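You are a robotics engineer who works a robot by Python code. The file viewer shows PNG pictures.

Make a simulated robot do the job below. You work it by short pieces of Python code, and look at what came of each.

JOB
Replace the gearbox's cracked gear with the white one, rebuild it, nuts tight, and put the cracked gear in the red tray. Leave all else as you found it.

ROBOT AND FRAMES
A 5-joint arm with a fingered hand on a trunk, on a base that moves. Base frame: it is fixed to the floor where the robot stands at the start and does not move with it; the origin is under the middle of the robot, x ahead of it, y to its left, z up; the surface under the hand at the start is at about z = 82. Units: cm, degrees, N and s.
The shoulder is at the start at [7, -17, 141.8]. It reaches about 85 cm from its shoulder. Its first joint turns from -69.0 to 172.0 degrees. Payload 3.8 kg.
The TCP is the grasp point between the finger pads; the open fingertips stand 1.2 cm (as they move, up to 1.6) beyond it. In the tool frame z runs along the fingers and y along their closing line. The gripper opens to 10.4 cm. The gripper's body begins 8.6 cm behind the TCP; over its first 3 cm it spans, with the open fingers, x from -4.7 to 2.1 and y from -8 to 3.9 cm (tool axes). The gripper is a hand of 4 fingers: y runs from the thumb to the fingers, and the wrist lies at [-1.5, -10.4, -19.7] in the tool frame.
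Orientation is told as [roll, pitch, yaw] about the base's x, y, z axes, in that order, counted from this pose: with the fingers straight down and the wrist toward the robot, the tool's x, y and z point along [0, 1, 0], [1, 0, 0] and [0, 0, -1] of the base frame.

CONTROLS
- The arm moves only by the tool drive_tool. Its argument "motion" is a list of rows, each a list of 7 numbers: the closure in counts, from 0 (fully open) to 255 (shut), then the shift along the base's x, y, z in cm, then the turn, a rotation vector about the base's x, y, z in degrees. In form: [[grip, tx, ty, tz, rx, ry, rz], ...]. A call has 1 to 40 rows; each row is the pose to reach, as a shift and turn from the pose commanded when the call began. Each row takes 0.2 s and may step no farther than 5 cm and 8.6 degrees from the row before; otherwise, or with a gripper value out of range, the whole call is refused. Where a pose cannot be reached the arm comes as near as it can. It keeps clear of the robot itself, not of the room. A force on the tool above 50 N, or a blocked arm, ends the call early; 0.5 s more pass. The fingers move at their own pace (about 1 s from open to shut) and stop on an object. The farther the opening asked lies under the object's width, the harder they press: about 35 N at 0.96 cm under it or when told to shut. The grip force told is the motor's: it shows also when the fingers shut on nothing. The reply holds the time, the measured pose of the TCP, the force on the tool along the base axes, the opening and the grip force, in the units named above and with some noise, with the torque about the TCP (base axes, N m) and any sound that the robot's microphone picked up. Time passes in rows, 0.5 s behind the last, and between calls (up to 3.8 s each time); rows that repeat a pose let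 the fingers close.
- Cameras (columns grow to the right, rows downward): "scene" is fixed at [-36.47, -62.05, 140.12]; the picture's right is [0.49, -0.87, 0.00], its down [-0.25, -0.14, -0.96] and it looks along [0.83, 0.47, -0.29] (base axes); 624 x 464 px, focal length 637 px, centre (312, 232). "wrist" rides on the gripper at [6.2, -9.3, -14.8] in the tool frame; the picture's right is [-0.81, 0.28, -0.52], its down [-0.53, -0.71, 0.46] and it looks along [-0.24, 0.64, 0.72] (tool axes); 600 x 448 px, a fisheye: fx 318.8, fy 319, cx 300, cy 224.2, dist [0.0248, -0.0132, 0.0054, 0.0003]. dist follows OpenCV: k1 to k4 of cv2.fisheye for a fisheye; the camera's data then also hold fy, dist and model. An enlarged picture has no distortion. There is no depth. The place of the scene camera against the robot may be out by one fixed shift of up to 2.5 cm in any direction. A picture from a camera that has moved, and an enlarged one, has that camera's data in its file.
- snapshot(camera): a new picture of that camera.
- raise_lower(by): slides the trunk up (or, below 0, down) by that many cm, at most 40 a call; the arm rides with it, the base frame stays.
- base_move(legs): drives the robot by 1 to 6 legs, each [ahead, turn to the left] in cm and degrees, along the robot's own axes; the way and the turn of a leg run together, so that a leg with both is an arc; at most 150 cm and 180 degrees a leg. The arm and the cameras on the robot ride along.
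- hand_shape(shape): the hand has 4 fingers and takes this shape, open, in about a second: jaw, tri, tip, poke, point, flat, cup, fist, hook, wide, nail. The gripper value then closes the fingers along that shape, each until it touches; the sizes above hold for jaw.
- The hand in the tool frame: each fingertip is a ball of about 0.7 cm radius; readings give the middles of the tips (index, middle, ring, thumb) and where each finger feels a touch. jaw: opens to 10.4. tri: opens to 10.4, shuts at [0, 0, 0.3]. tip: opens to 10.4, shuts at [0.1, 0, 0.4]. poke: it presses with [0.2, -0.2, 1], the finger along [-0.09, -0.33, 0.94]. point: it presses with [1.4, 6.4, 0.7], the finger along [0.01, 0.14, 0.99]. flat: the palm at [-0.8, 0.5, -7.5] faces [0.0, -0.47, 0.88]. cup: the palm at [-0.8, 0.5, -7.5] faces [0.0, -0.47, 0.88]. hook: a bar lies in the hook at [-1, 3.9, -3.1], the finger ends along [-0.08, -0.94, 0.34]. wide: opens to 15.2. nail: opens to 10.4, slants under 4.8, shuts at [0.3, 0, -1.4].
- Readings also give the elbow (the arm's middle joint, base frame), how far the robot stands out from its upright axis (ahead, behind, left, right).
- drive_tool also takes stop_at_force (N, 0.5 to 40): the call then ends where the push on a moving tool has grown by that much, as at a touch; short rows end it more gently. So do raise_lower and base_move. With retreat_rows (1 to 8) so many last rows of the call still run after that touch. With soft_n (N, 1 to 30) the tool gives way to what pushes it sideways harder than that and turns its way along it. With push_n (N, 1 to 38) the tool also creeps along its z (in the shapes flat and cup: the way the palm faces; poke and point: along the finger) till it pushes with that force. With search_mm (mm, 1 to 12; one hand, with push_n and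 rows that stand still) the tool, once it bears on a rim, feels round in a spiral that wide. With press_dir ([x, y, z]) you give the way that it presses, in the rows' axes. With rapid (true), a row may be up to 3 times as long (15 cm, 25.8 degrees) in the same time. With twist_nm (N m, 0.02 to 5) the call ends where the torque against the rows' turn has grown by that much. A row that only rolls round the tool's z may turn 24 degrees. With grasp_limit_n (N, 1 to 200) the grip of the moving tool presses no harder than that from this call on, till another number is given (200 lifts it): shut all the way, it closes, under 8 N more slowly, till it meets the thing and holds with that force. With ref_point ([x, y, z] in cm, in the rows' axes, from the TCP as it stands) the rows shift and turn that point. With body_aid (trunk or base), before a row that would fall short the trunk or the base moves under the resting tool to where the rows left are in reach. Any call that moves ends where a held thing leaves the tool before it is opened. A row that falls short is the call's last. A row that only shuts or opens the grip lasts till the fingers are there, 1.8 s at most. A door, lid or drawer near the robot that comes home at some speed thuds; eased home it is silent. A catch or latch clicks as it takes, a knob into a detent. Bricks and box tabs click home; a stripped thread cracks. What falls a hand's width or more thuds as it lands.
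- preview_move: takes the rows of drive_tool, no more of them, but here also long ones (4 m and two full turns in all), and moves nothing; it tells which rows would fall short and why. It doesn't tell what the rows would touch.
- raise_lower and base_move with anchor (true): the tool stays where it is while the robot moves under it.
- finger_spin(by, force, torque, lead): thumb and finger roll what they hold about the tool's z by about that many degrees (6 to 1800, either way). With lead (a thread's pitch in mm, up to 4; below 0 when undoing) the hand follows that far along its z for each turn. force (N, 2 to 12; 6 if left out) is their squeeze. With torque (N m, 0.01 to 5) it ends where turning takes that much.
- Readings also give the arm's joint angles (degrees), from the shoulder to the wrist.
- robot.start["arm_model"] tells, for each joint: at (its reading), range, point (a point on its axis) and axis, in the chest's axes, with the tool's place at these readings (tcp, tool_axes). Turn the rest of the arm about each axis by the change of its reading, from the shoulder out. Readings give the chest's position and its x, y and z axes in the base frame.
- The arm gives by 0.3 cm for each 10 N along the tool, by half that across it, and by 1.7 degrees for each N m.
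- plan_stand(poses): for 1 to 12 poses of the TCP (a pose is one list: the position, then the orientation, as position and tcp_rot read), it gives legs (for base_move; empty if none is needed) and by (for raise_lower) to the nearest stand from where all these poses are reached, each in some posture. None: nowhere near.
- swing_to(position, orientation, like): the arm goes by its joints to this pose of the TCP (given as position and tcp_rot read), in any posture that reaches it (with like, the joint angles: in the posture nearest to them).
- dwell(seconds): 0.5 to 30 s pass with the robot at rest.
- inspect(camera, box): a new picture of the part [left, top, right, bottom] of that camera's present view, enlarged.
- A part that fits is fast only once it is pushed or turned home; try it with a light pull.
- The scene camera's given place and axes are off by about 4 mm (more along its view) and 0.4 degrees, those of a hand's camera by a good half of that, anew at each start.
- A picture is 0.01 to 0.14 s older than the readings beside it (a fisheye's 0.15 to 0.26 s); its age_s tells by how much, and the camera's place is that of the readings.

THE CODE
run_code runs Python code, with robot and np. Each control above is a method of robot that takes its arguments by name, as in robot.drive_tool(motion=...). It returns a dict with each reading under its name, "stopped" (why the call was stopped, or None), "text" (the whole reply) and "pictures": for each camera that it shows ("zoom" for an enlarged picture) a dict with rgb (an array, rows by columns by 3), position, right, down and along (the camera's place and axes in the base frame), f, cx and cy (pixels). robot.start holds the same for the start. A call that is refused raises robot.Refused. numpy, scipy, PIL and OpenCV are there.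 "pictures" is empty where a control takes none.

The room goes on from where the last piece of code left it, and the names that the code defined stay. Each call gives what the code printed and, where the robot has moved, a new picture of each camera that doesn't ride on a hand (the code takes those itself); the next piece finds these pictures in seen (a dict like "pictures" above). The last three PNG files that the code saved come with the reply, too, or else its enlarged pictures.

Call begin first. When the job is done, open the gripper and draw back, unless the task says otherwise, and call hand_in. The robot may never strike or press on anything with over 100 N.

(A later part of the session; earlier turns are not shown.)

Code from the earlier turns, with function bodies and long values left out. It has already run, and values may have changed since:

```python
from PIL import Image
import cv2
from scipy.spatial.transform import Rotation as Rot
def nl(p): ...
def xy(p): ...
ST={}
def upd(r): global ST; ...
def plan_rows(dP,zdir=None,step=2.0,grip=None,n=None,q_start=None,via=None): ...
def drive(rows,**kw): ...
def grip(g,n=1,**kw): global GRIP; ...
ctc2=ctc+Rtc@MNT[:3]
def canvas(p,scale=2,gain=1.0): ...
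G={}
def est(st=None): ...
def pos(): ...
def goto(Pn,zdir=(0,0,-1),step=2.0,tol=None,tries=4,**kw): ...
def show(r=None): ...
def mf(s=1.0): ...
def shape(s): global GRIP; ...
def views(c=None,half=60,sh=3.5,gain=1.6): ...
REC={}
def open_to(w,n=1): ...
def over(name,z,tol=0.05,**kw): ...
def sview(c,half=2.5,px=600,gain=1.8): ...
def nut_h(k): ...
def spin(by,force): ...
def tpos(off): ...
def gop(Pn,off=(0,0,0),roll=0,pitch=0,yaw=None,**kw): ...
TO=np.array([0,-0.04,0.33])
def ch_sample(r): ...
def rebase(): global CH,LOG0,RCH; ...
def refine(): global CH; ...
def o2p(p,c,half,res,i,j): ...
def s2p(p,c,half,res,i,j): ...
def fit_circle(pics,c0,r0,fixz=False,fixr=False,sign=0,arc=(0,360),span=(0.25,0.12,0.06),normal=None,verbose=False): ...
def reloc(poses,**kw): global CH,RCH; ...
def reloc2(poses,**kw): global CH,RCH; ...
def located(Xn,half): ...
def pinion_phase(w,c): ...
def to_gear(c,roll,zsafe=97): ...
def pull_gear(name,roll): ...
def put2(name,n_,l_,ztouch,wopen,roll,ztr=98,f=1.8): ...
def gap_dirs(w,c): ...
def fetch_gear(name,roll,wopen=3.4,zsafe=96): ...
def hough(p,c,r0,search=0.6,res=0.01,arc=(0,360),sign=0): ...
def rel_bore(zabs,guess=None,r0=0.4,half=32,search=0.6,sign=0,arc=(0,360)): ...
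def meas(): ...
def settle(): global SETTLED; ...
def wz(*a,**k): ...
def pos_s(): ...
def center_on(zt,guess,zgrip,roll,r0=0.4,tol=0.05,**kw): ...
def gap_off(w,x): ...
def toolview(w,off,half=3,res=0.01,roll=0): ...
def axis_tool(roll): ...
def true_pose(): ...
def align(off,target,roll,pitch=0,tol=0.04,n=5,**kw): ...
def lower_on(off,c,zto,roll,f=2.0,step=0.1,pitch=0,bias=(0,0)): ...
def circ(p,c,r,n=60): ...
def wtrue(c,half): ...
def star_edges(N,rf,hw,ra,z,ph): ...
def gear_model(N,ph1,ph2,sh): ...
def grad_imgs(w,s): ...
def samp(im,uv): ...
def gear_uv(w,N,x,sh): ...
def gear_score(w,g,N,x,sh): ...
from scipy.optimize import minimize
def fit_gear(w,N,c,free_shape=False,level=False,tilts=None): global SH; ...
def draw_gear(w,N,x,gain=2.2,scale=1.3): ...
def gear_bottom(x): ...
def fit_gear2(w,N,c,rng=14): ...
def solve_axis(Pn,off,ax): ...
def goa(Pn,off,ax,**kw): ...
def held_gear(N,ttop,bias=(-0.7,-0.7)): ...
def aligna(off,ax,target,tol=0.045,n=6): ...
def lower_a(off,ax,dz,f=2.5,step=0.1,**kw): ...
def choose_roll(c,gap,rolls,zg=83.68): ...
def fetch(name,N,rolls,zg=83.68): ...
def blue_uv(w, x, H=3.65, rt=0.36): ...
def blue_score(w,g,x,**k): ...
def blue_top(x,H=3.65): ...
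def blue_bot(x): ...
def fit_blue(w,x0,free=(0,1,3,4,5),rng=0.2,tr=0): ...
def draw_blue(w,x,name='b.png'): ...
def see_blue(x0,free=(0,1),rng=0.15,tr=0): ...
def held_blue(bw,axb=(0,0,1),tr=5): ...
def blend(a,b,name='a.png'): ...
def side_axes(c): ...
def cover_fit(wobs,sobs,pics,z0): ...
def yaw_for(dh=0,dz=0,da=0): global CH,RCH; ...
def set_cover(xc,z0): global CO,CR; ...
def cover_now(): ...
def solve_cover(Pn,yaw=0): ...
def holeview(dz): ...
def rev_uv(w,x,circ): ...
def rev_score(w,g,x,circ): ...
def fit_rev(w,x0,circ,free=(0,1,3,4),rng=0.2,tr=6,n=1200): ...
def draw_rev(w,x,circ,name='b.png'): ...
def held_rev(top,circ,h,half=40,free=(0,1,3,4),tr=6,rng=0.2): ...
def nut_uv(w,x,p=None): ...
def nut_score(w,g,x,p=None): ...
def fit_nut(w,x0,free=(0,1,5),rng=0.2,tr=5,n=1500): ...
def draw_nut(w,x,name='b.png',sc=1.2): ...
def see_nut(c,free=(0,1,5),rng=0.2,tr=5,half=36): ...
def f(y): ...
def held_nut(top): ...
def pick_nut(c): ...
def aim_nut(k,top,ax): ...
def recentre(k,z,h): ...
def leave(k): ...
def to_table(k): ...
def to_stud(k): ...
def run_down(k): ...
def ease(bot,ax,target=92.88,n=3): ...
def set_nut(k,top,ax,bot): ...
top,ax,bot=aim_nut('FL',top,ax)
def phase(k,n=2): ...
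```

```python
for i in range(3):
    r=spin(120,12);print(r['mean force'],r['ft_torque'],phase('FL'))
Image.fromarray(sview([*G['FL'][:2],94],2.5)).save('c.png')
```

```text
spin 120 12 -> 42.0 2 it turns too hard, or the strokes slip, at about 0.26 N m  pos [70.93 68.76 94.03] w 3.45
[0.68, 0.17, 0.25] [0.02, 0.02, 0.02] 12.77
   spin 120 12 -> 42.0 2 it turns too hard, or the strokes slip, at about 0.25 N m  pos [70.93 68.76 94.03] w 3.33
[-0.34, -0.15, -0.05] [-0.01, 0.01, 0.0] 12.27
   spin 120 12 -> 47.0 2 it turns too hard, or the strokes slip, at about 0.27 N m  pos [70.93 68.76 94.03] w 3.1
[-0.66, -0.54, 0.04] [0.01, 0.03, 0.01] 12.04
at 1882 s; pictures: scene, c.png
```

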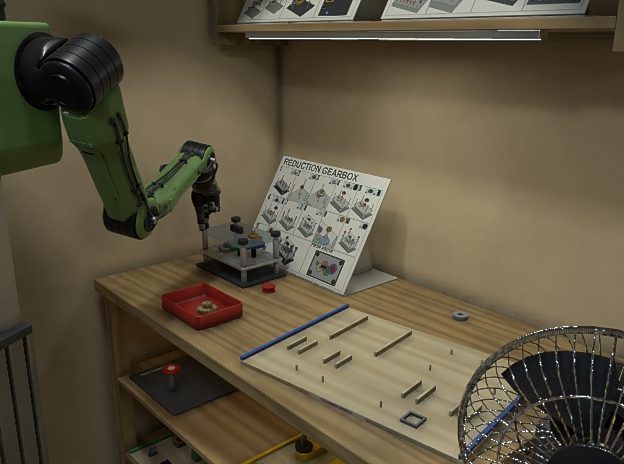

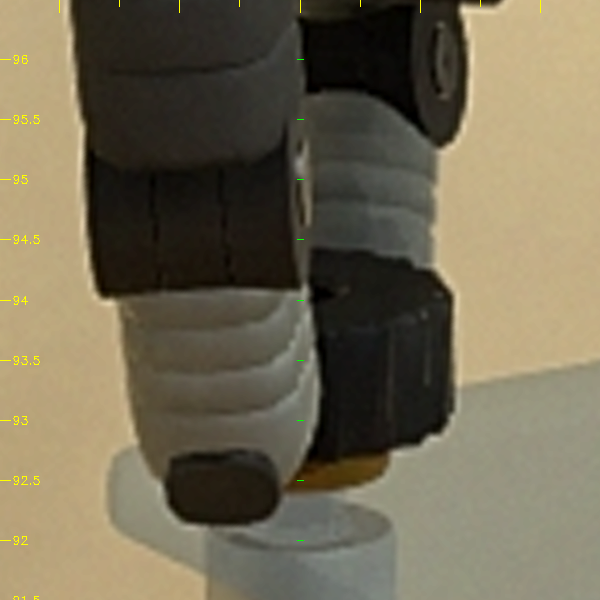

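```python
def tighten(k):
    goto([*G[k][:2],98.4],step=2.2);over(k,95.8,step=1);over(k,94.05,step=0.3,stop_at_force=3)
    x=recentre(k,94.03,0);ph=[phase(k,1)]
    for i in range(4):
        r=spin(120,12);ph.append(phase(k))
        if i>=1 and r['stopped'] and abs((ph[-1]-ph[-2]+10)%20-10)<0.8: break
    print(k,'phases',ph,nut_h(k));leave(k)
leave('FL');goto([73,58,98.6],step=2.2)
tighten('BR');tighten('FR');goto([73,58,98.6],step=2.2);tighten('BL')
goto([77,56,101],step=2.2)
print({k:nut_h(k) for k in ('FL','BL','FR','BR')})
Image.fromarray(np.hstack([sview([*G[k][:2],93.5],1.8,380) for k in ('FL','BL','FR','BR')])).save('c.png')
```

```text
centred [-0.    0.01 -0.03] 0.72 phase 7.3
   spin 120 12 -> 53.0 2 it turns too hard, or the strokes slip, at about 0.25 N m  pos [81.02 51.32 94.03] w 3.04
   spin 120 12 -> 59.0 2 it turns too hard, or the strokes slip, at about 0.25 N m  pos [81.01 51.34 94.09] w 3.0
BR phases [np.float64(7.36), np.float64(11.03), np.float64(10.64)] (np.float32(0.039), np.float32(-0.005), 0.56)
   centred [ 0.01  0.01 -0.04] 0.74 phase 10.4
   spin 120 12 -> 45.0 2 it turns too hard, or the strokes slip, at about 0.25 N m  pos [71.03 51.19 94.01] w 2.98
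   spin 120 12 -> 46.0 2 it turns too hard, or the strokes slip, at about 0.25 N m  pos [71.03 51.19 94.01] w 3.0
FR phases [np.float64(10.36), np.float64(19.27), np.float64(18.93)] (np.float32(0.005), np.float32(-0.021), 0.84)
   centred [-0.01 -0.01  0.03] 0.72 phase 9.0
   spin 120 12 -> 48.0 2 it turns too hard, or the strokes slip, at about 0.27 N m  pos [81.02 68.83 94.  ] w 2.99
   spin 120 12 -> 41.0 2 it turns too hard, or the strokes slip, at about 0.27 N m  pos [81.02 68.84 94.  ] w 3.01
BL phases [np.float64(9.1), np.float64(17.22), np.float64(16.86)] (np.float32(0.317), np.float32(0.058), 0.25)
{'FL': (np.float32(-0.007), np.float32(-0.001), 0.98), 'BL': (np.float32(-0.005), np.float32(0.009), 0.95), 'FR': (np.float32(-0.002), np.float32(-0.0), 0.97), 'BR': (np.float32(-0.003), np.float32(-0.005), 0.95)}
at 1978 s; pictures: scene, c.png
```

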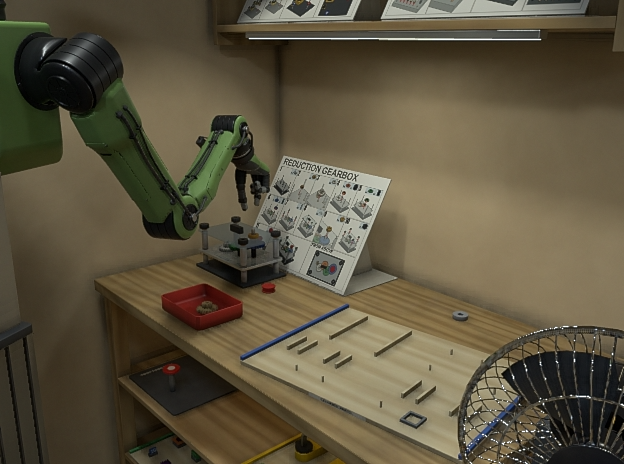

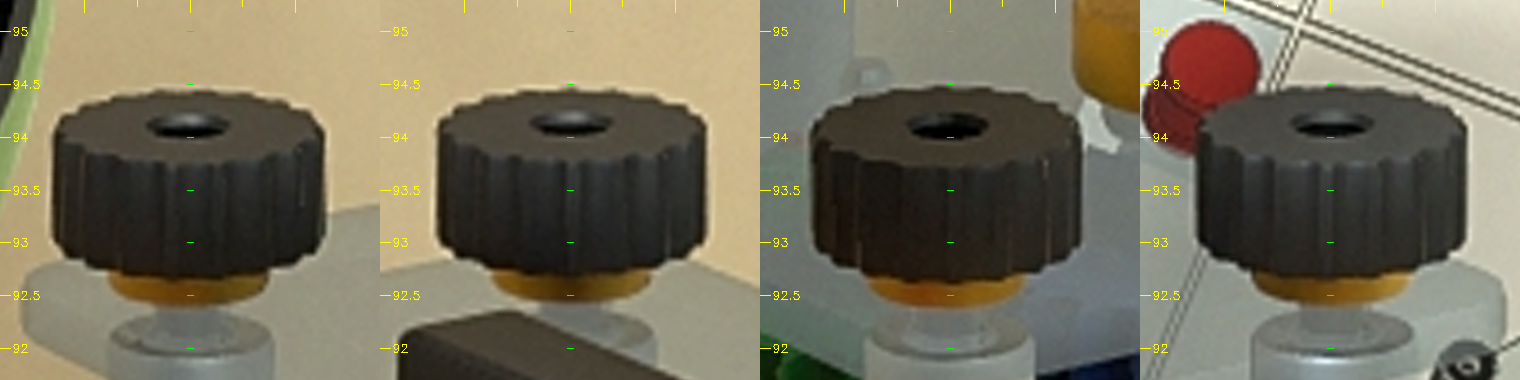

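```python
print({a:(v if not isinstance(v,dict) else '..') for a,v in REC['knob'].items()} if 'knob' in REC else REC.keys())
shape('tri');open_to(4.9,2);show()
w,T,R=wtrue([76.76,54.88,94],40);c,sc=hough(w,G['shaft'],0.36,0.3);xs=fit_circle([w],c,0.36,fixz=True,span=(0.04,))[0];print('shaft',xs,sc)
goto([73.55,44.45,98],step=2.2);gop([73.55,44.45,88],TO,roll=0,step=1.5,stop_at_force=4);gop([73.55,44.45,85.5],TO,roll=0,step=0.6,tol=0.08,stop_at_force=3);show()
print(ST['fingertips'])
views([73.55,44.45,83.2],half=55)
```

```text
{'p': array([76.745, 54.875, 94.626]), 'q': array([ 23. ,   4.4,  91.8, -77.9,   6.7]), 'w': '..', 'tips': [[0.87, 1.85, 0.38], [-0.86, 1.91, 0.42], [-2.52, -0.67, -6.45], [0.1, -1.97, 0.24]], 'held': '..', 'put': array([73.514, 44.53 , 83.266]), 'putpic': '..'}
t=1980.3 nl=[ 77.04  55.93 101.07] read=[ 77.08  55.97 101.1 ] rp=[-0.3  0.1] yawT=21.8 F(nlz)=[-0.  -0.5 -0.7] M=[-0.    0.01  0.  ] w=4.88 gf=0.0  {'mean force': [0.07, -0.05, 0.14]}
shaft [76.714 54.861 94.72   0.368] 0.5903000770504405
t=1989.0 nl=[73.59 44.43 85.9 ] read=[73.66 44.43 85.96] rp=[-0.1 -0.2] yawT=7.6 F(nlz)=[ 0.5  0.2 -0.5] M=[-0.03  0.02  0.01] w=4.92 gf=0.1  
[[0.85, 3.21, 0.4], [-0.91, 3.13, 0.42], [-2.56, -0.76, -5.59], [-0.03, -3.3, 0.26]]
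at 1990 s; pictures: scene, a.png
```

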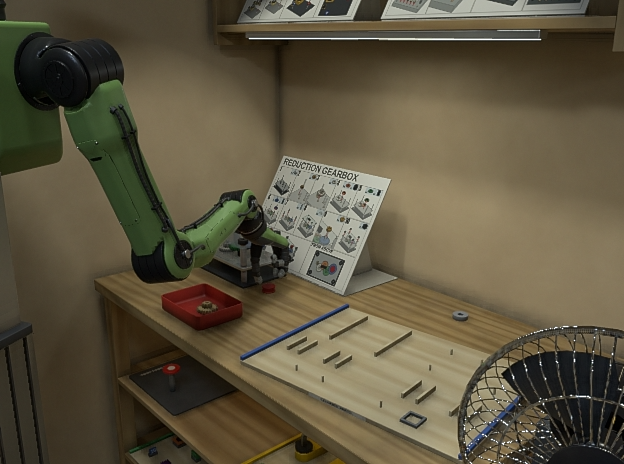

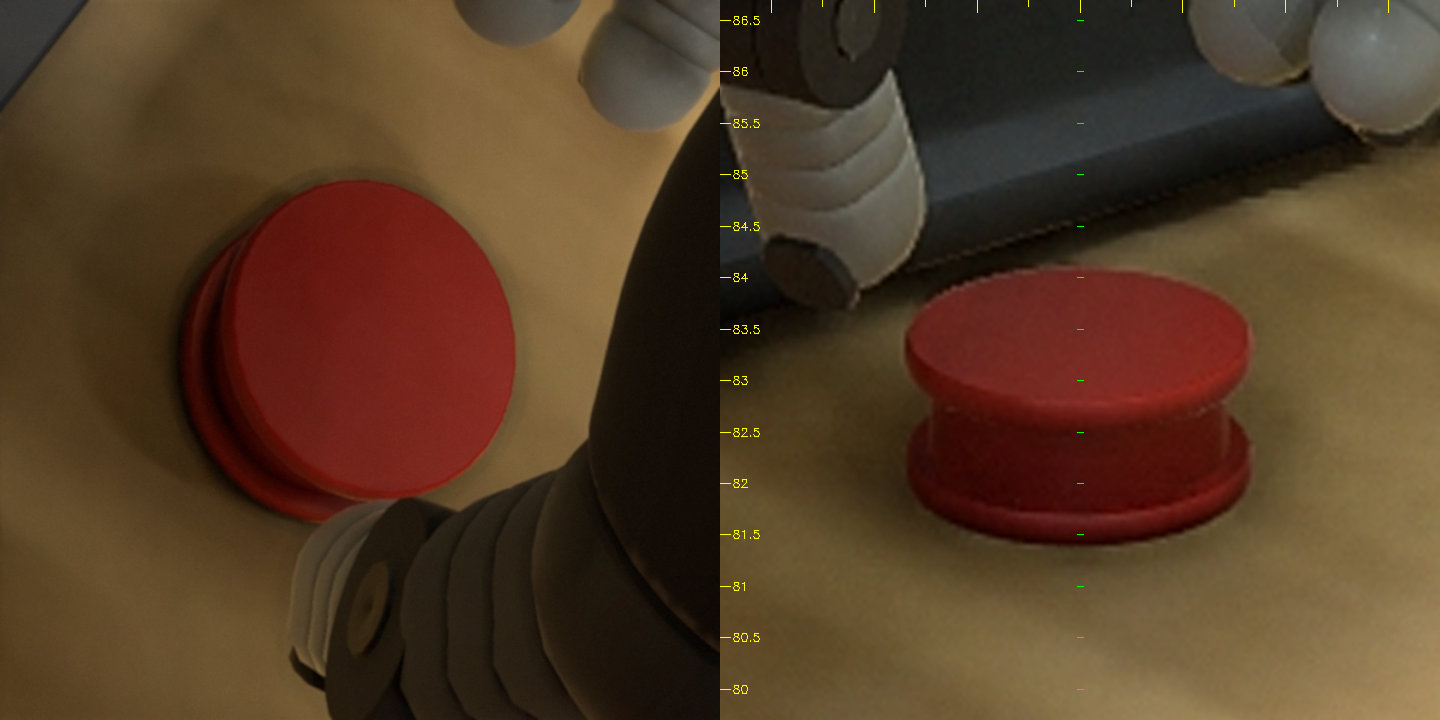

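```python
w=wz([73.55,44.45,83],50);T,R=est();w.update(position=T+R@ctc2)
c,sc=hough(w,np.array([73.55,44.45,83.4]),1.66,0.4);xk=fit_circle([w],c,1.66,fixz=True,span=(0.06,0.03))[0];print(xk,sc)
best=[]
g=grad_imgs(w,1.5)
for r_ in np.arange(1.6,1.74,0.01): best.append((rev_score(w,g,np.r_[xk[:3],0,0],[(r_,-1.37,-70,70,40)]),r_))
print(max(best))
KNOB=[(xk[3],0,0,360,100),(max(best)[1],-1.37,-70,70,50)]
gop([xk[0],xk[1],82.95],TO,roll=0,tol=0.05,step=0.25,stop_at_force=2.5);show()
for i in range(4):
    T,R=est();t0,a0,b0,w,x=held_rev(R.T@(xy(xk[:3])-T),KNOB,1.4,half=48);d=x[:2]-tpos(TO)[:2];print(d,tpos(TO))
    if np.abs(d).max()<0.06 or i==3: break
    gop([x[0],x[1],82.95],TO,roll=0)
im0=draw_rev(w,x,KNOB,None)
r=grip(255,4,grasp_limit_n=15);show();settle();T,R=est();t=R.T@(xy(np.r_[x[:2],83.4])-T);print(t)
p=tpos(TO);gop(p+[0,0,1.2],TO,roll=0,step=0.3);gop(p+[0,-1,4],TO,roll=0,step=1);show()
top,ax,bot,w,xx=held_rev(t,KNOB,1.4,half=48,free=(0,1,2,3,4),tr=8)
Image.fromarray(np.hstack([im0,draw_rev(w,xx,KNOB,None)])).save('b.png');Image.fromarray(sview(pos(),3)).save('c.png')
```

```text
[73.54  44.446 83.4    1.649] 0.6676856005831162
(np.float64(0.7229823001178657), np.float64(1.6700000000000002))
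t=1995.0 nl=[73.58 44.5  83.22] read=[73.68 44.44 83.2 ] rp=[0.  0.1] yawT=8.3 F(nlz)=[ 0.4  0.4 -0.3] M=[-0.01  0.01 -0.02] w=4.92 gf=0.1  
   tilt [-1.5 -5.8] score 0.67 top [ 0.11 -0.06 -0.18] bot [0.05 0.07 1.21]
[-0.038  0.102] [73.542 44.494 82.888]
   tilt [-1.2 -5.4] score 0.67 top [ 0.06 -0.   -0.1 ] bot [0.01 0.12 1.29]
[0.028 0.064] [73.474 44.5   82.971]
   tilt [-1.4 -5. ] score 0.68 top [ 0.05 -0.16 -0.21] bot [ 0.   -0.04  1.19]
[-0.124  0.03 ] [73.516 44.589 82.947]
   tilt [-0.8 -6. ] score 0.65 top [-0.07 -0.02 -0.13] bot [-0.11  0.12  1.26]
[ 0.031 -0.064] [73.471 44.599 82.893]
t=2001.2 nl=[73.51 44.6  83.22] read=[73.47 44.64 83.32] rp=[ 0.1 -0.1] yawT=8.6 F(nlz)=[-0.4 -0.  -0.2] M=[ 0.03  0.01 -0.03] w=2.63 gf=12.6  {'mean force': [-0.16, 0.11, -0.06], 'touch': [[0.72, 1.44, 0.2], [-0.63, 1.55, 0.41], None, [0.04, -1.67, 0.13]]}
[-0.067 -0.018 -0.177]
t=2004.3 nl=[73.66 43.62 87.42] read=[73.59 43.57 87.37] rp=[ 0.1 -0.2] yawT=5.2 F(nlz)=[-0.1 -0.9 -0.2] M=[ 0.01 -0.04  0.01] w=2.61 gf=15.0  {'touch': [[0.66, 1.53, 0.22], [-0.73, 1.53, 0.37], None, [0.01, -1.72, 0.13]]}
   tilt [-1.2 -5.6] score 0.53 top [-0.25  0.29  0.27] bot [-0.29  0.42  1.66]
at 2005 s; pictures: scene, b.png, c.png
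```

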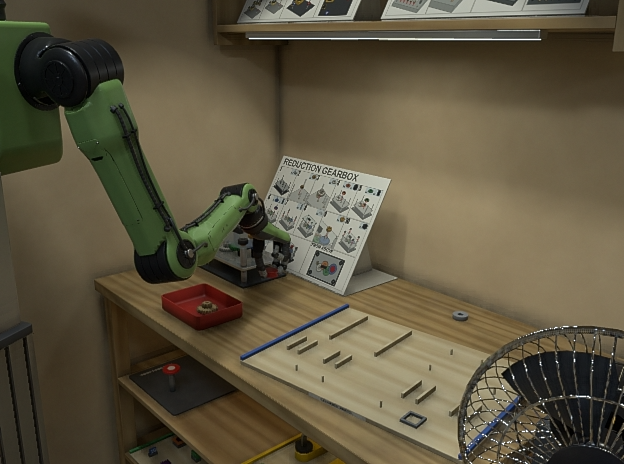

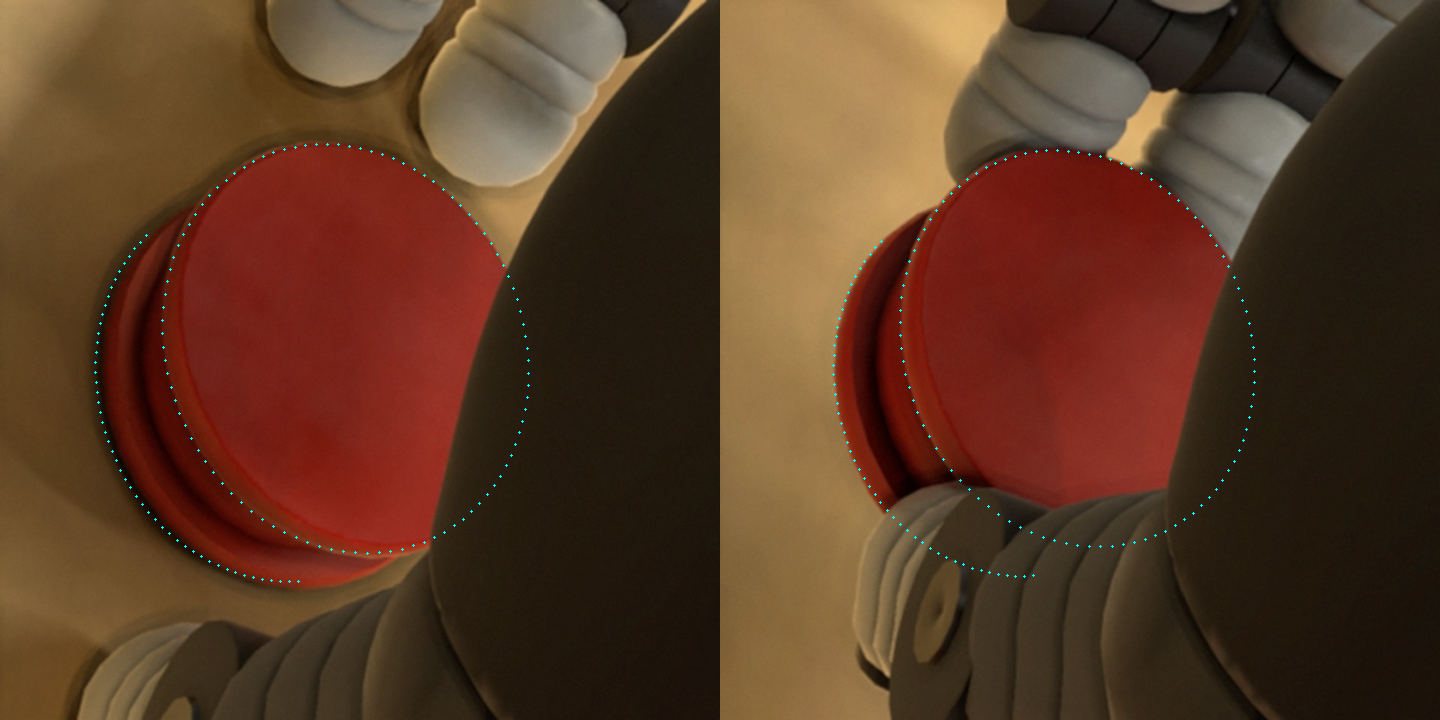

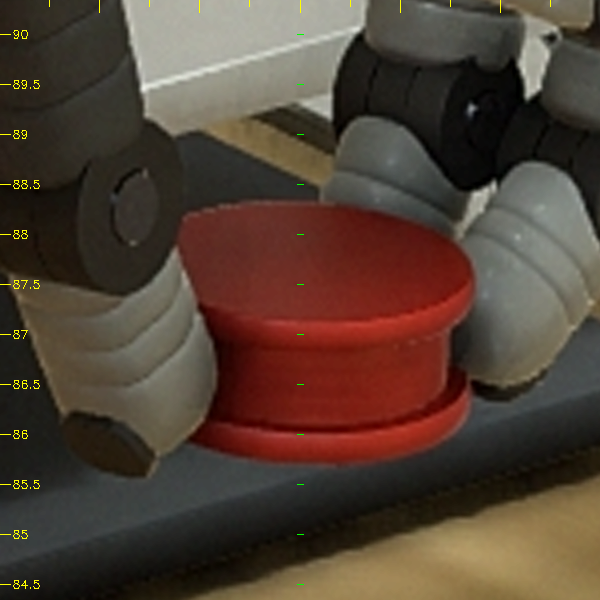

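```python
KNOB=[(1.68,-0.05,100,260,60),(1.63,0,-75,75,40),(1.67,-0.24,-70,70,30),(1.68,-1.36,-75,75,60)]
wp=REC['knob']['putpic'];x0,sc=fit_rev(wp,np.array([73.54,44.45,83.4,0,0]),KNOB,rng=0.3,tr=4);print('on table',x0,sc)
p=tpos(TO);gop([p[0],p[1],99],TO,roll=0,step=2);gop([76.74,54.87,98],TO,roll=0,step=2);show()
top=np.array([-0.03,-0.02,-0.18])
top,ax,bot,w,xx=held_rev(top,KNOB,1.4,half=48,tr=4)
s=wz(xx[:3]-[0,0,.7],39,cam='scene');xs_,sc=fit_rev(s,np.r_[xx[:3],0,0],KNOB,free=(0,1,3,4),tr=4);print('scene',xs_,sc,'wrist',xx)
Image.fromarray(np.hstack([cv2.resize(draw_rev(wp,x0,KNOB,None),(557,557)),cv2.resize(draw_rev(w,xx,KNOB,None),(557,557)),draw_rev(s,xs_,KNOB,None)[:557]])).save('b.png')
```

```text
on table [73.595 44.46  83.4   -0.388 -0.84 ] 0.6674189215853936
t=2008.6 nl=[76.89 54.98 98.46] read=[76.84 54.93 98.44] rp=[ 0.2 -0.3] yawT=19.9 F(nlz)=[ 0.2 -0.6  0.5] M=[-0.    0.03  0.  ] w=2.46 gf=14.9  {'touch': [[0.76, 1.43, 0.18], [-0.69, 1.51, 0.44], None, [0.08, -1.63, 0.09]]}
   tilt [-0.3  0.4] score 0.53 top [-0.17  0.08 -0.18] bot [-0.17  0.06  1.22]
scene [77.237 55.546 98.639  0.314  2.388] 0.5925245381031915 wrist [77.022 54.852 98.639 -0.292  0.373]
at 2009 s; pictures: scene, b.png
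```

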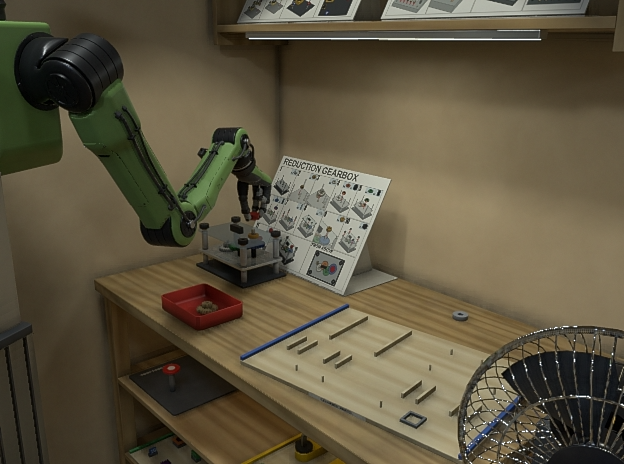

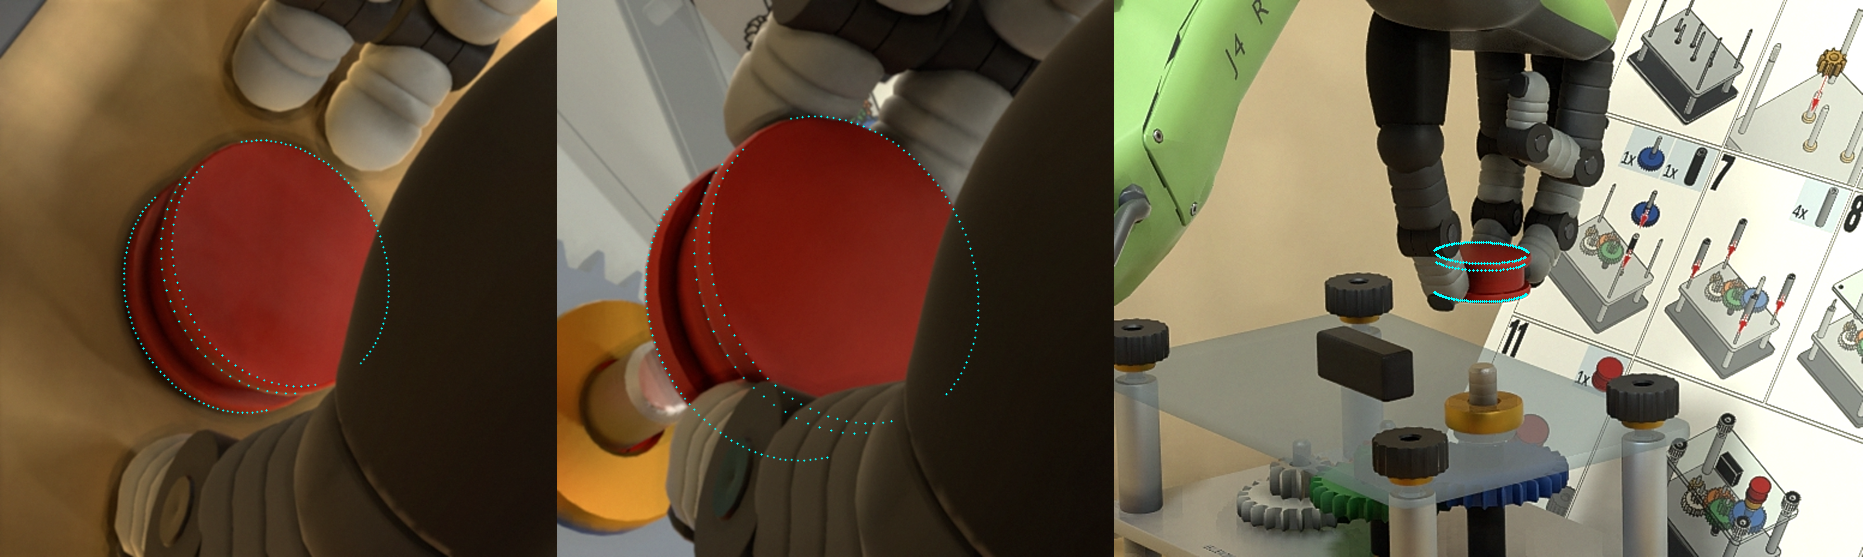

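```python
top=np.array([-0.10,-0.03,-0.35]);ax=np.array([0,-0.015,1.]);ax/=np.linalg.norm(ax);bot=top+1.4*ax
S=np.array([76.74,54.87,94.72])
goa(S+[0,0,0.6],bot,ax,step=0.5);settle()
def knob_tri(top):
    T,R=est();w,T,R=wtrue(nl(T+R@top)-[0,0,.4],48);c=nl(T+R@top);s=wz(c-[0,0,.7],39,cam='scene')
    g1,g2=grad_imgs(w,1.6),grad_imgs(s,1.0);out=[];rs=np.random.RandomState(1)
    sc_=np.array([.03,.03,.03,1,1])
    for i in range(8):
        x1=np.r_[c,0,0]+rs.randn(5)*[.05,.05,.06,1,1]
        f=lambda y:-rev_score(w,g1,x1+y*sc_,KNOB)-rev_score(s,g2,x1+y*sc_,KNOB)
        r=minimize(f,np.zeros(5),method='Nelder-Mead',options=dict(initial_simplex=np.vstack([np.zeros(5),np.eye(5)]),maxfev=400));out.append((r.fun,x1+r.x*sc_))
    out.sort(key=lambda o:o[0]);x=out[0][1];a=Rot.from_rotvec(np.radians([x[3],x[4],0])).as_matrix()@np.array([0,0,-1.])
    t=R.T@(xy(x[:3])-T);a=R.T@xy(a);print('   knob',x.round(2),round(out[0][0],2),'top',t.round(2),'bot',(t+1.4*a).round(2));draw_rev(w,x,KNOB);return t,a,x
t,a,x=knob_tri(top)
Image.fromarray(sview(S+[0,0,.6],2.5,800)).save('c.png')
```

```text
knob [76.59 54.85 96.73  0.06  0.49] -1.09 top [-0.04 -0.05 -0.35] bot [-0.04 -0.08  1.05]
at 2011 s; pictures: scene, b.png, c.png
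```

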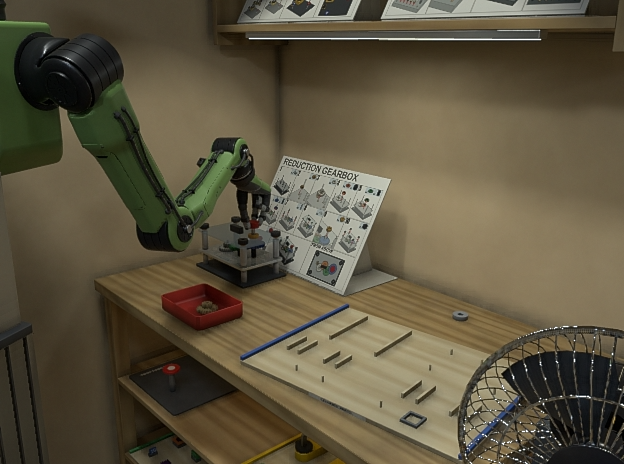

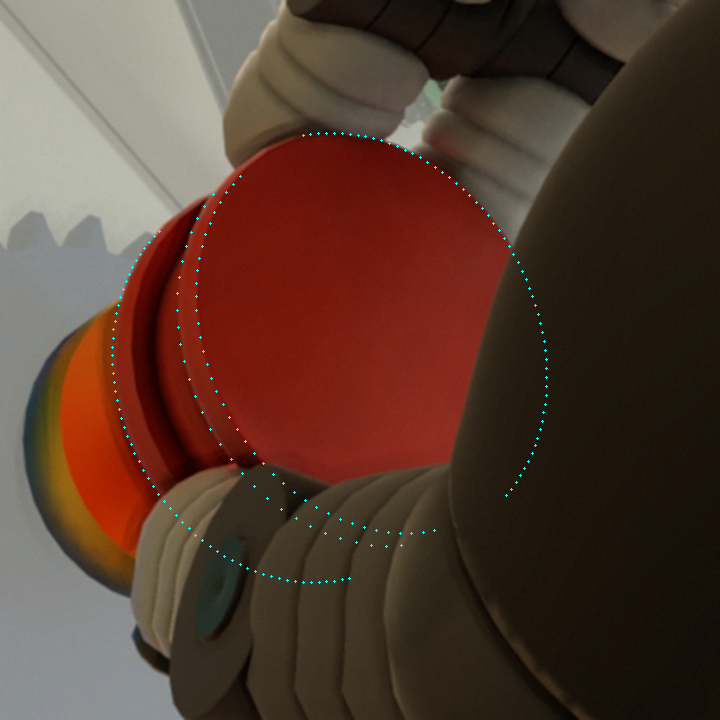

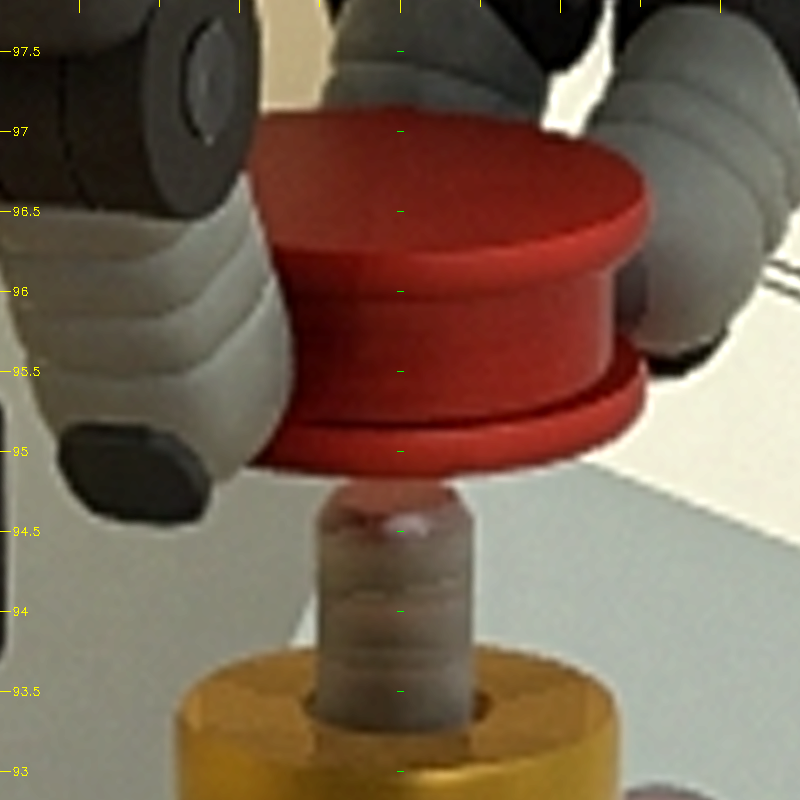

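```python
top=t;ax=(a+ax)/2;bot=top+1.4*ax
e=aligna(bot,ax,S+[0,0,0.35]);show()
t,a,x=knob_tri(top)
r=lower_a(bot,ax,1.4,f=2.5,step=0.07);print(mf(0.7),r.get('heard'))
t,a,x=knob_tri(top)
Image.fromarray(sview(S+[0,0,0],2.5,800)).save('c.png')
```

```text
err [ 0.158  0.023 -0.265] fk-map [-0.041 -0.045 -0.106]
   err [ 0.063 -0.042 -0.077] fk-map [-0.002 -0.057 -0.009]
   err [ 0.048 -0.005 -0.06 ] fk-map [ 0.021 -0.048 -0.039]
   err [-0.036  0.069 -0.058] fk-map [ 0.027 -0.013  0.003]
   err [ 0.001 -0.092 -0.009] fk-map [ 0.034 -0.048  0.007]
   err [-0.006  0.061  0.018] fk-map [ 0.024 -0.006  0.01 ]
t=2017.1 nl=[76.81 54.86 96.11] read=[76.84 54.78 96.  ] rp=[ 0.1 -1.1] yawT=20.2 F(nlz)=[ 0.2  1.3 -0.7] M=[-0.03  0.01 -0.03] w=2.37 gf=15.3  {'mean force': [-0.09, -0.05, -0.22], 'touch': [[0.77, 1.43, 0.35], [-0.73, 1.55, 0.36], None, [0.1, -1.69, 0.07]]}
   knob [76.75 54.81 96.48 -0.18  0.56] -1.07 top [-0.04 -0.04 -0.38] bot [-0.04 -0.08  1.02]
t=2021.4 nl=[76.8  54.87 94.71] read=[76.81 54.75 94.73] rp=[-0.1 -1.1] yawT=20.6 F(nlz)=[ 0.7  0.  -0.8] M=[ 0.   -0.01  0.02] w=2.43 gf=15.4  {'touch': [[0.69, 1.44, 0.32], [-0.67, 1.6, 0.44], None, [0.02, -1.73, 0.05]], 'heard': 'snap'}
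   bottom [76.76 54.82 93.67]
[ 1.248  0.61  -0.68 ] snap
   knob [76.82 54.81 95.09  0.28  0.42] -1.06 top [-0.06 -0.04 -0.4 ] bot [-0.05 -0.08  1.  ]
at 2023 s; pictures: scene, b.png, c.png
```

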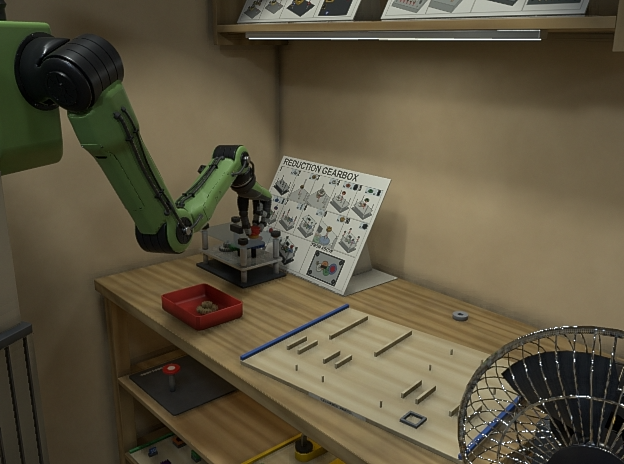

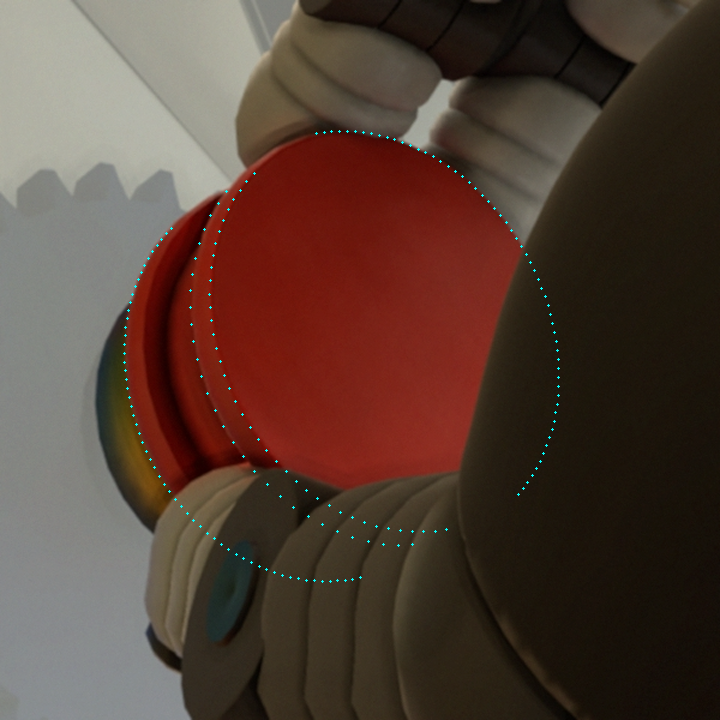

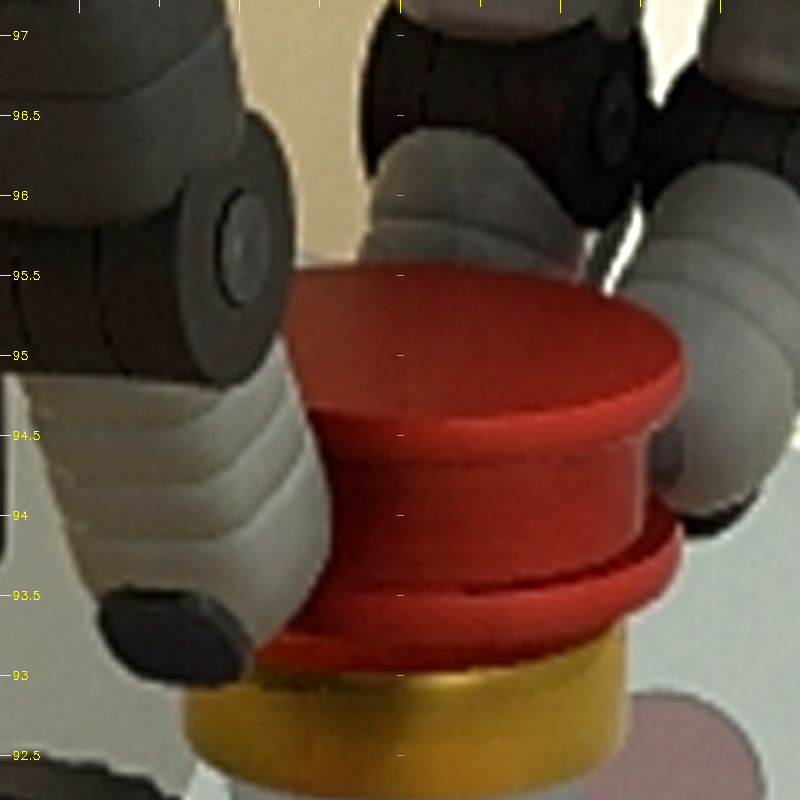

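```python
r=drive(plan_rows([0,0,-0.4],n=14),stop_at_force=6);show();print(mf(0.6))
z0=pos()[2]
r=drive(plan_rows([0,0,0.15],n=5));show();F0=mf(0.6);print(F0)
for i in range(8):
    F=mf(0.6);print('  pull',F.round(2),pos().round(2))
    if F[2]<-2.3 or pos()[2]>z0+0.7: break
    r=drive(plan_rows([0,0,0.05],n=2))
    if r.get('heard'): print('heard',r['heard'])
t,a,x=knob_tri(top)
Image.fromarray(sview(S+[0,0,0],2.5,800)).save('c.png')
```

```text
t=2025.8 nl=[76.94 54.93 94.63] read=[76.95 54.78 94.68] rp=[-0.  -1.4] yawT=20.6 F(nlz)=[-0.1  1.3  3.9] M=[-0.02 -0.02  0.01] w=2.54 gf=14.8  {'touch': [[0.72, 1.39, 0.32], [-0.76, 1.56, 0.39], None, [0.06, -1.71, 0.12]]}
[0.888 0.579 3.8  ]
t=2027.8 nl=[76.83 54.88 94.56] read=[76.92 54.78 94.7 ] rp=[-0.  -1.2] yawT=20.6 F(nlz)=[1.7 1.5 1.4] M=[ 0.04 -0.09  0.  ] w=2.54 gf=15.2  {'touch': [[0.73, 1.42, 0.24], [-0.68, 1.51, 0.49], None, [0.02, -1.71, 0.04]]}
[1.595 1.73  2.82 ]
  pull [1.89 1.97 2.72] [76.85 54.89 94.63]
  pull [1.61 1.52 2.88] [76.85 54.89 94.63]
  pull [1.22 1.39 1.49] [76.84 54.88 94.62]
  pull [0.2  1.26 0.56] [76.84 54.88 94.62]
  pull [0.46 0.8  0.42] [76.84 54.88 94.62]
  pull [ 0.88  1.51 -1.18] [76.77 54.86 94.64]
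  pull [ 1.32  0.55 -0.99] [76.8  54.87 94.71]
  pull [ 0.18  0.38 -0.98] [76.85 54.89 94.74]
   knob [76.84 54.86 95.17  0.06  0.37] -1.03 top [-0.06 -0.04 -0.38] bot [-0.05 -0.07  1.02]
at 2038 s; pictures: scene, b.png, c.png
```

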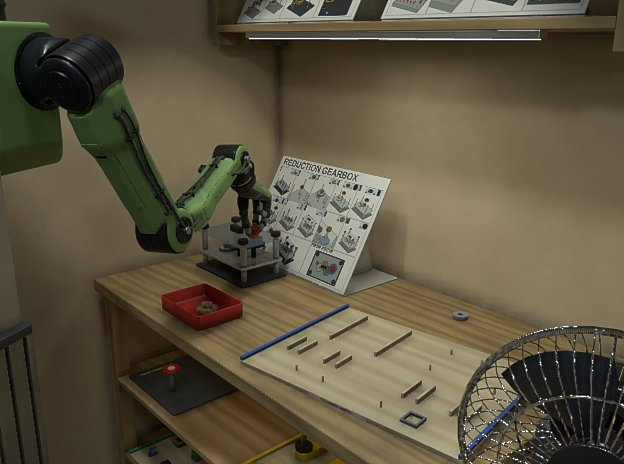

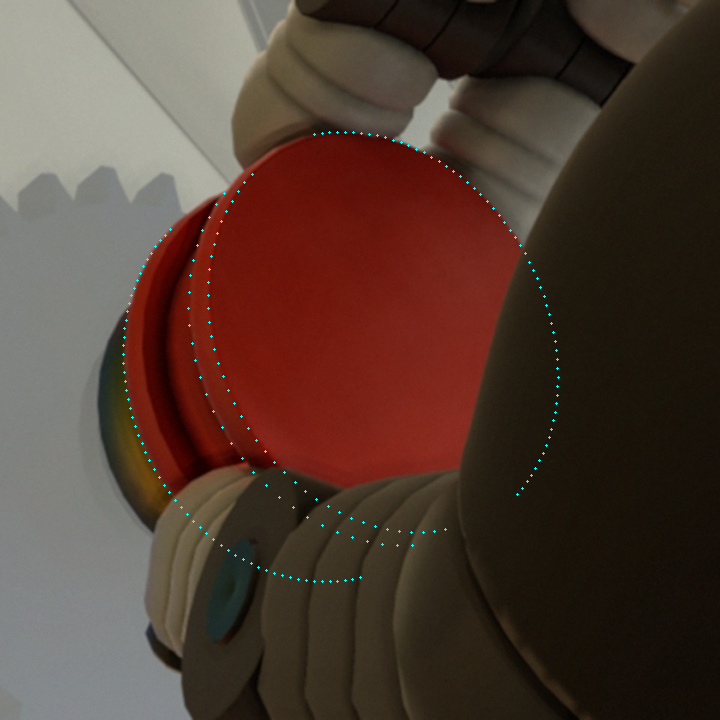

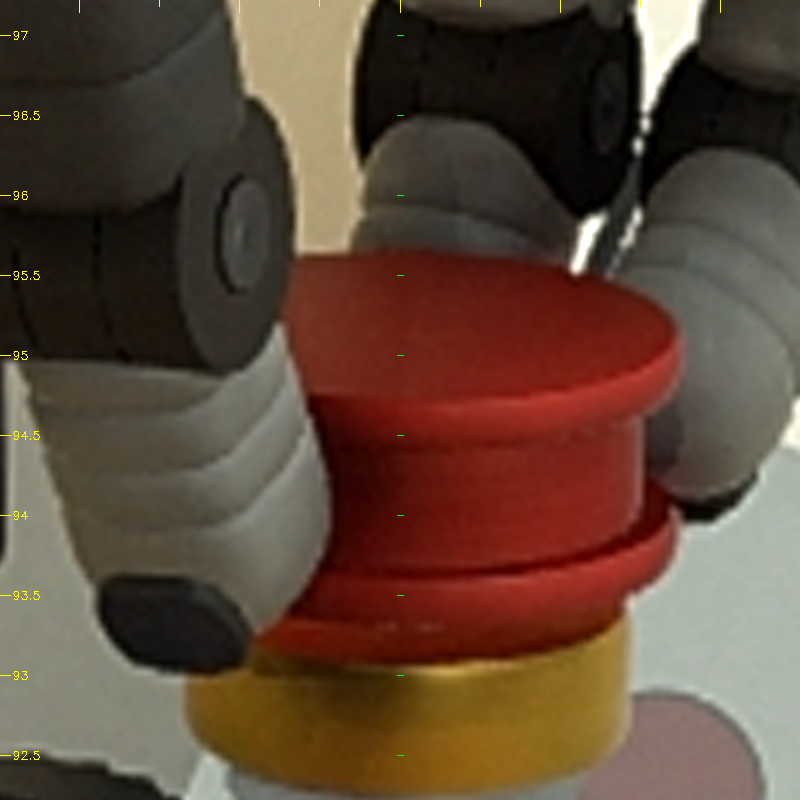

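```python
r=drive(plan_rows([0,0,-0.4],n=14),stop_at_force=4);show();print(mf(0.6))
r=drive(plan_rows([0,0,0.08],n=2))
open_to(4.9,3);show()
p=pos();goto([p[0],p[1],97.5],step=0.5,stop_at_force=4);goto([p[0],p[1],101],step=1.5);goto([74,50,104],step=2);show()
print({k:nut_h(k) for k in ('FL','BL','FR','BR')})
s=wz(S-[0,0,.3],39,cam='scene');xs_,sc=fit_rev(s,np.r_[S[:2],95.03,0,0],KNOB,free=(0,1,2,3,4),tr=2,rng=0.05);print(xs_,sc,G['knob'])
Image.fromarray(sview([76,59,91],9,1000)).save('c.png')
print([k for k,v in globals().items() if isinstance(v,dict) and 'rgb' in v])
```

```text
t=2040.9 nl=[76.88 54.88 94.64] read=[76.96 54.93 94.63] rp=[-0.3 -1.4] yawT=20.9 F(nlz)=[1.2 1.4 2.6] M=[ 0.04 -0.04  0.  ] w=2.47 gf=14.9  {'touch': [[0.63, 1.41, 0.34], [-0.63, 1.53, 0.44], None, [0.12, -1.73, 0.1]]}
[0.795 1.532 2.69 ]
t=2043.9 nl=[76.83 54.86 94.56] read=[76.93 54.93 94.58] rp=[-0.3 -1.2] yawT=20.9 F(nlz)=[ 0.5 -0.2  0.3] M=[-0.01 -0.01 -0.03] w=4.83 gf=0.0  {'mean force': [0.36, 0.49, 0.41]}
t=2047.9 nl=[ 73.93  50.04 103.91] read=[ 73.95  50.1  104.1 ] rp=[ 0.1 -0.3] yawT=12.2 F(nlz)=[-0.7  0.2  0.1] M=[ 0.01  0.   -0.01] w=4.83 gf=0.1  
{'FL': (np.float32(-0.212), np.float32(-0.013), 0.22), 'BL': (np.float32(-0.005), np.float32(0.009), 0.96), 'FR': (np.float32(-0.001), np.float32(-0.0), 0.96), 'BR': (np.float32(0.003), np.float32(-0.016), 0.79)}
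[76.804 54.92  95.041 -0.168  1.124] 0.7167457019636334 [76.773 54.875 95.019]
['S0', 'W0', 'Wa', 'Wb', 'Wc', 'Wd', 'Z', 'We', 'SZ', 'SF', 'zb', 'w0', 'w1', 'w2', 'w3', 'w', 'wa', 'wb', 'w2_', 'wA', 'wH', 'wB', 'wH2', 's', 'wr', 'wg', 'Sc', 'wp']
at 2049 s; pictures: scene, c.png
```

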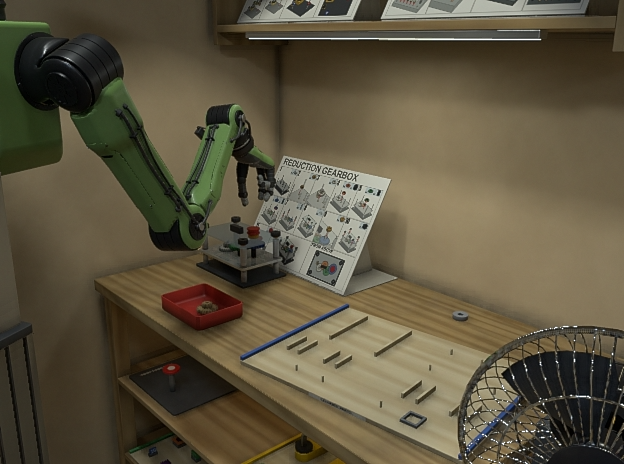

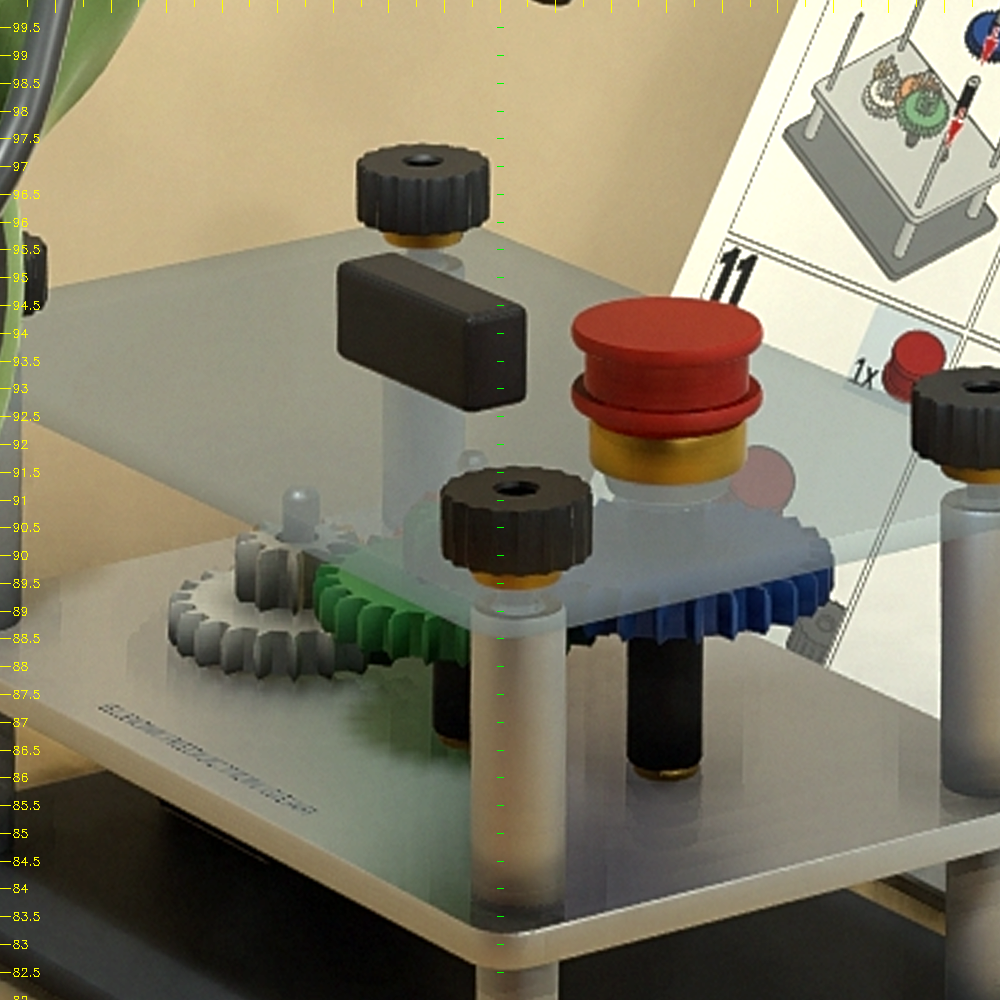

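```python
goto([79,55,103],step=2)
w=wz([75.8,60,91],110);a=cv2.resize(canvas(w,1.2,1.6),(720,720))
goto([72,44,104],step=2.2)
w=wz([55,43,83],90);b=cv2.resize(canvas(w,1.2,1.6),(720,720))
Image.fromarray(np.hstack([a,b])).save('a.png')
try:
    goto([70,38,104],step=2.2)
except Exception as e: print(e)
grip(0,3);r=upd(robot.raise_lower(by=10));print(r['position'],r['stopped'],r['grip_width'])
now=robot.snapshot(camera='scene')['pictures']['scene']['rgb'];st=np.asarray(robot.start['pictures']['scene']['rgb'])
Image.fromarray(cv2.resize(np.hstack([st,np.asarray(now)]),None,fx=1.5,fy=1.5,interpolation=cv2.INTER_CUBIC)).save('b.png')
d=np.abs(cv2.GaussianBlur(st.astype(np.float32),(0,0),1)-cv2.GaussianBlur(np.asarray(now).astype(np.float32),(0,0),1)).max(2)
Image.fromarray(cv2.resize(np.clip(d*4,0,255).astype(np.uint8),None,fx=1.5,fy=1.5)).save('c.png')
```

```text
[78.64, 12.42, 113.93] None 9.98
at 2057 s; pictures: scene, a.png, b.png, c.png
```

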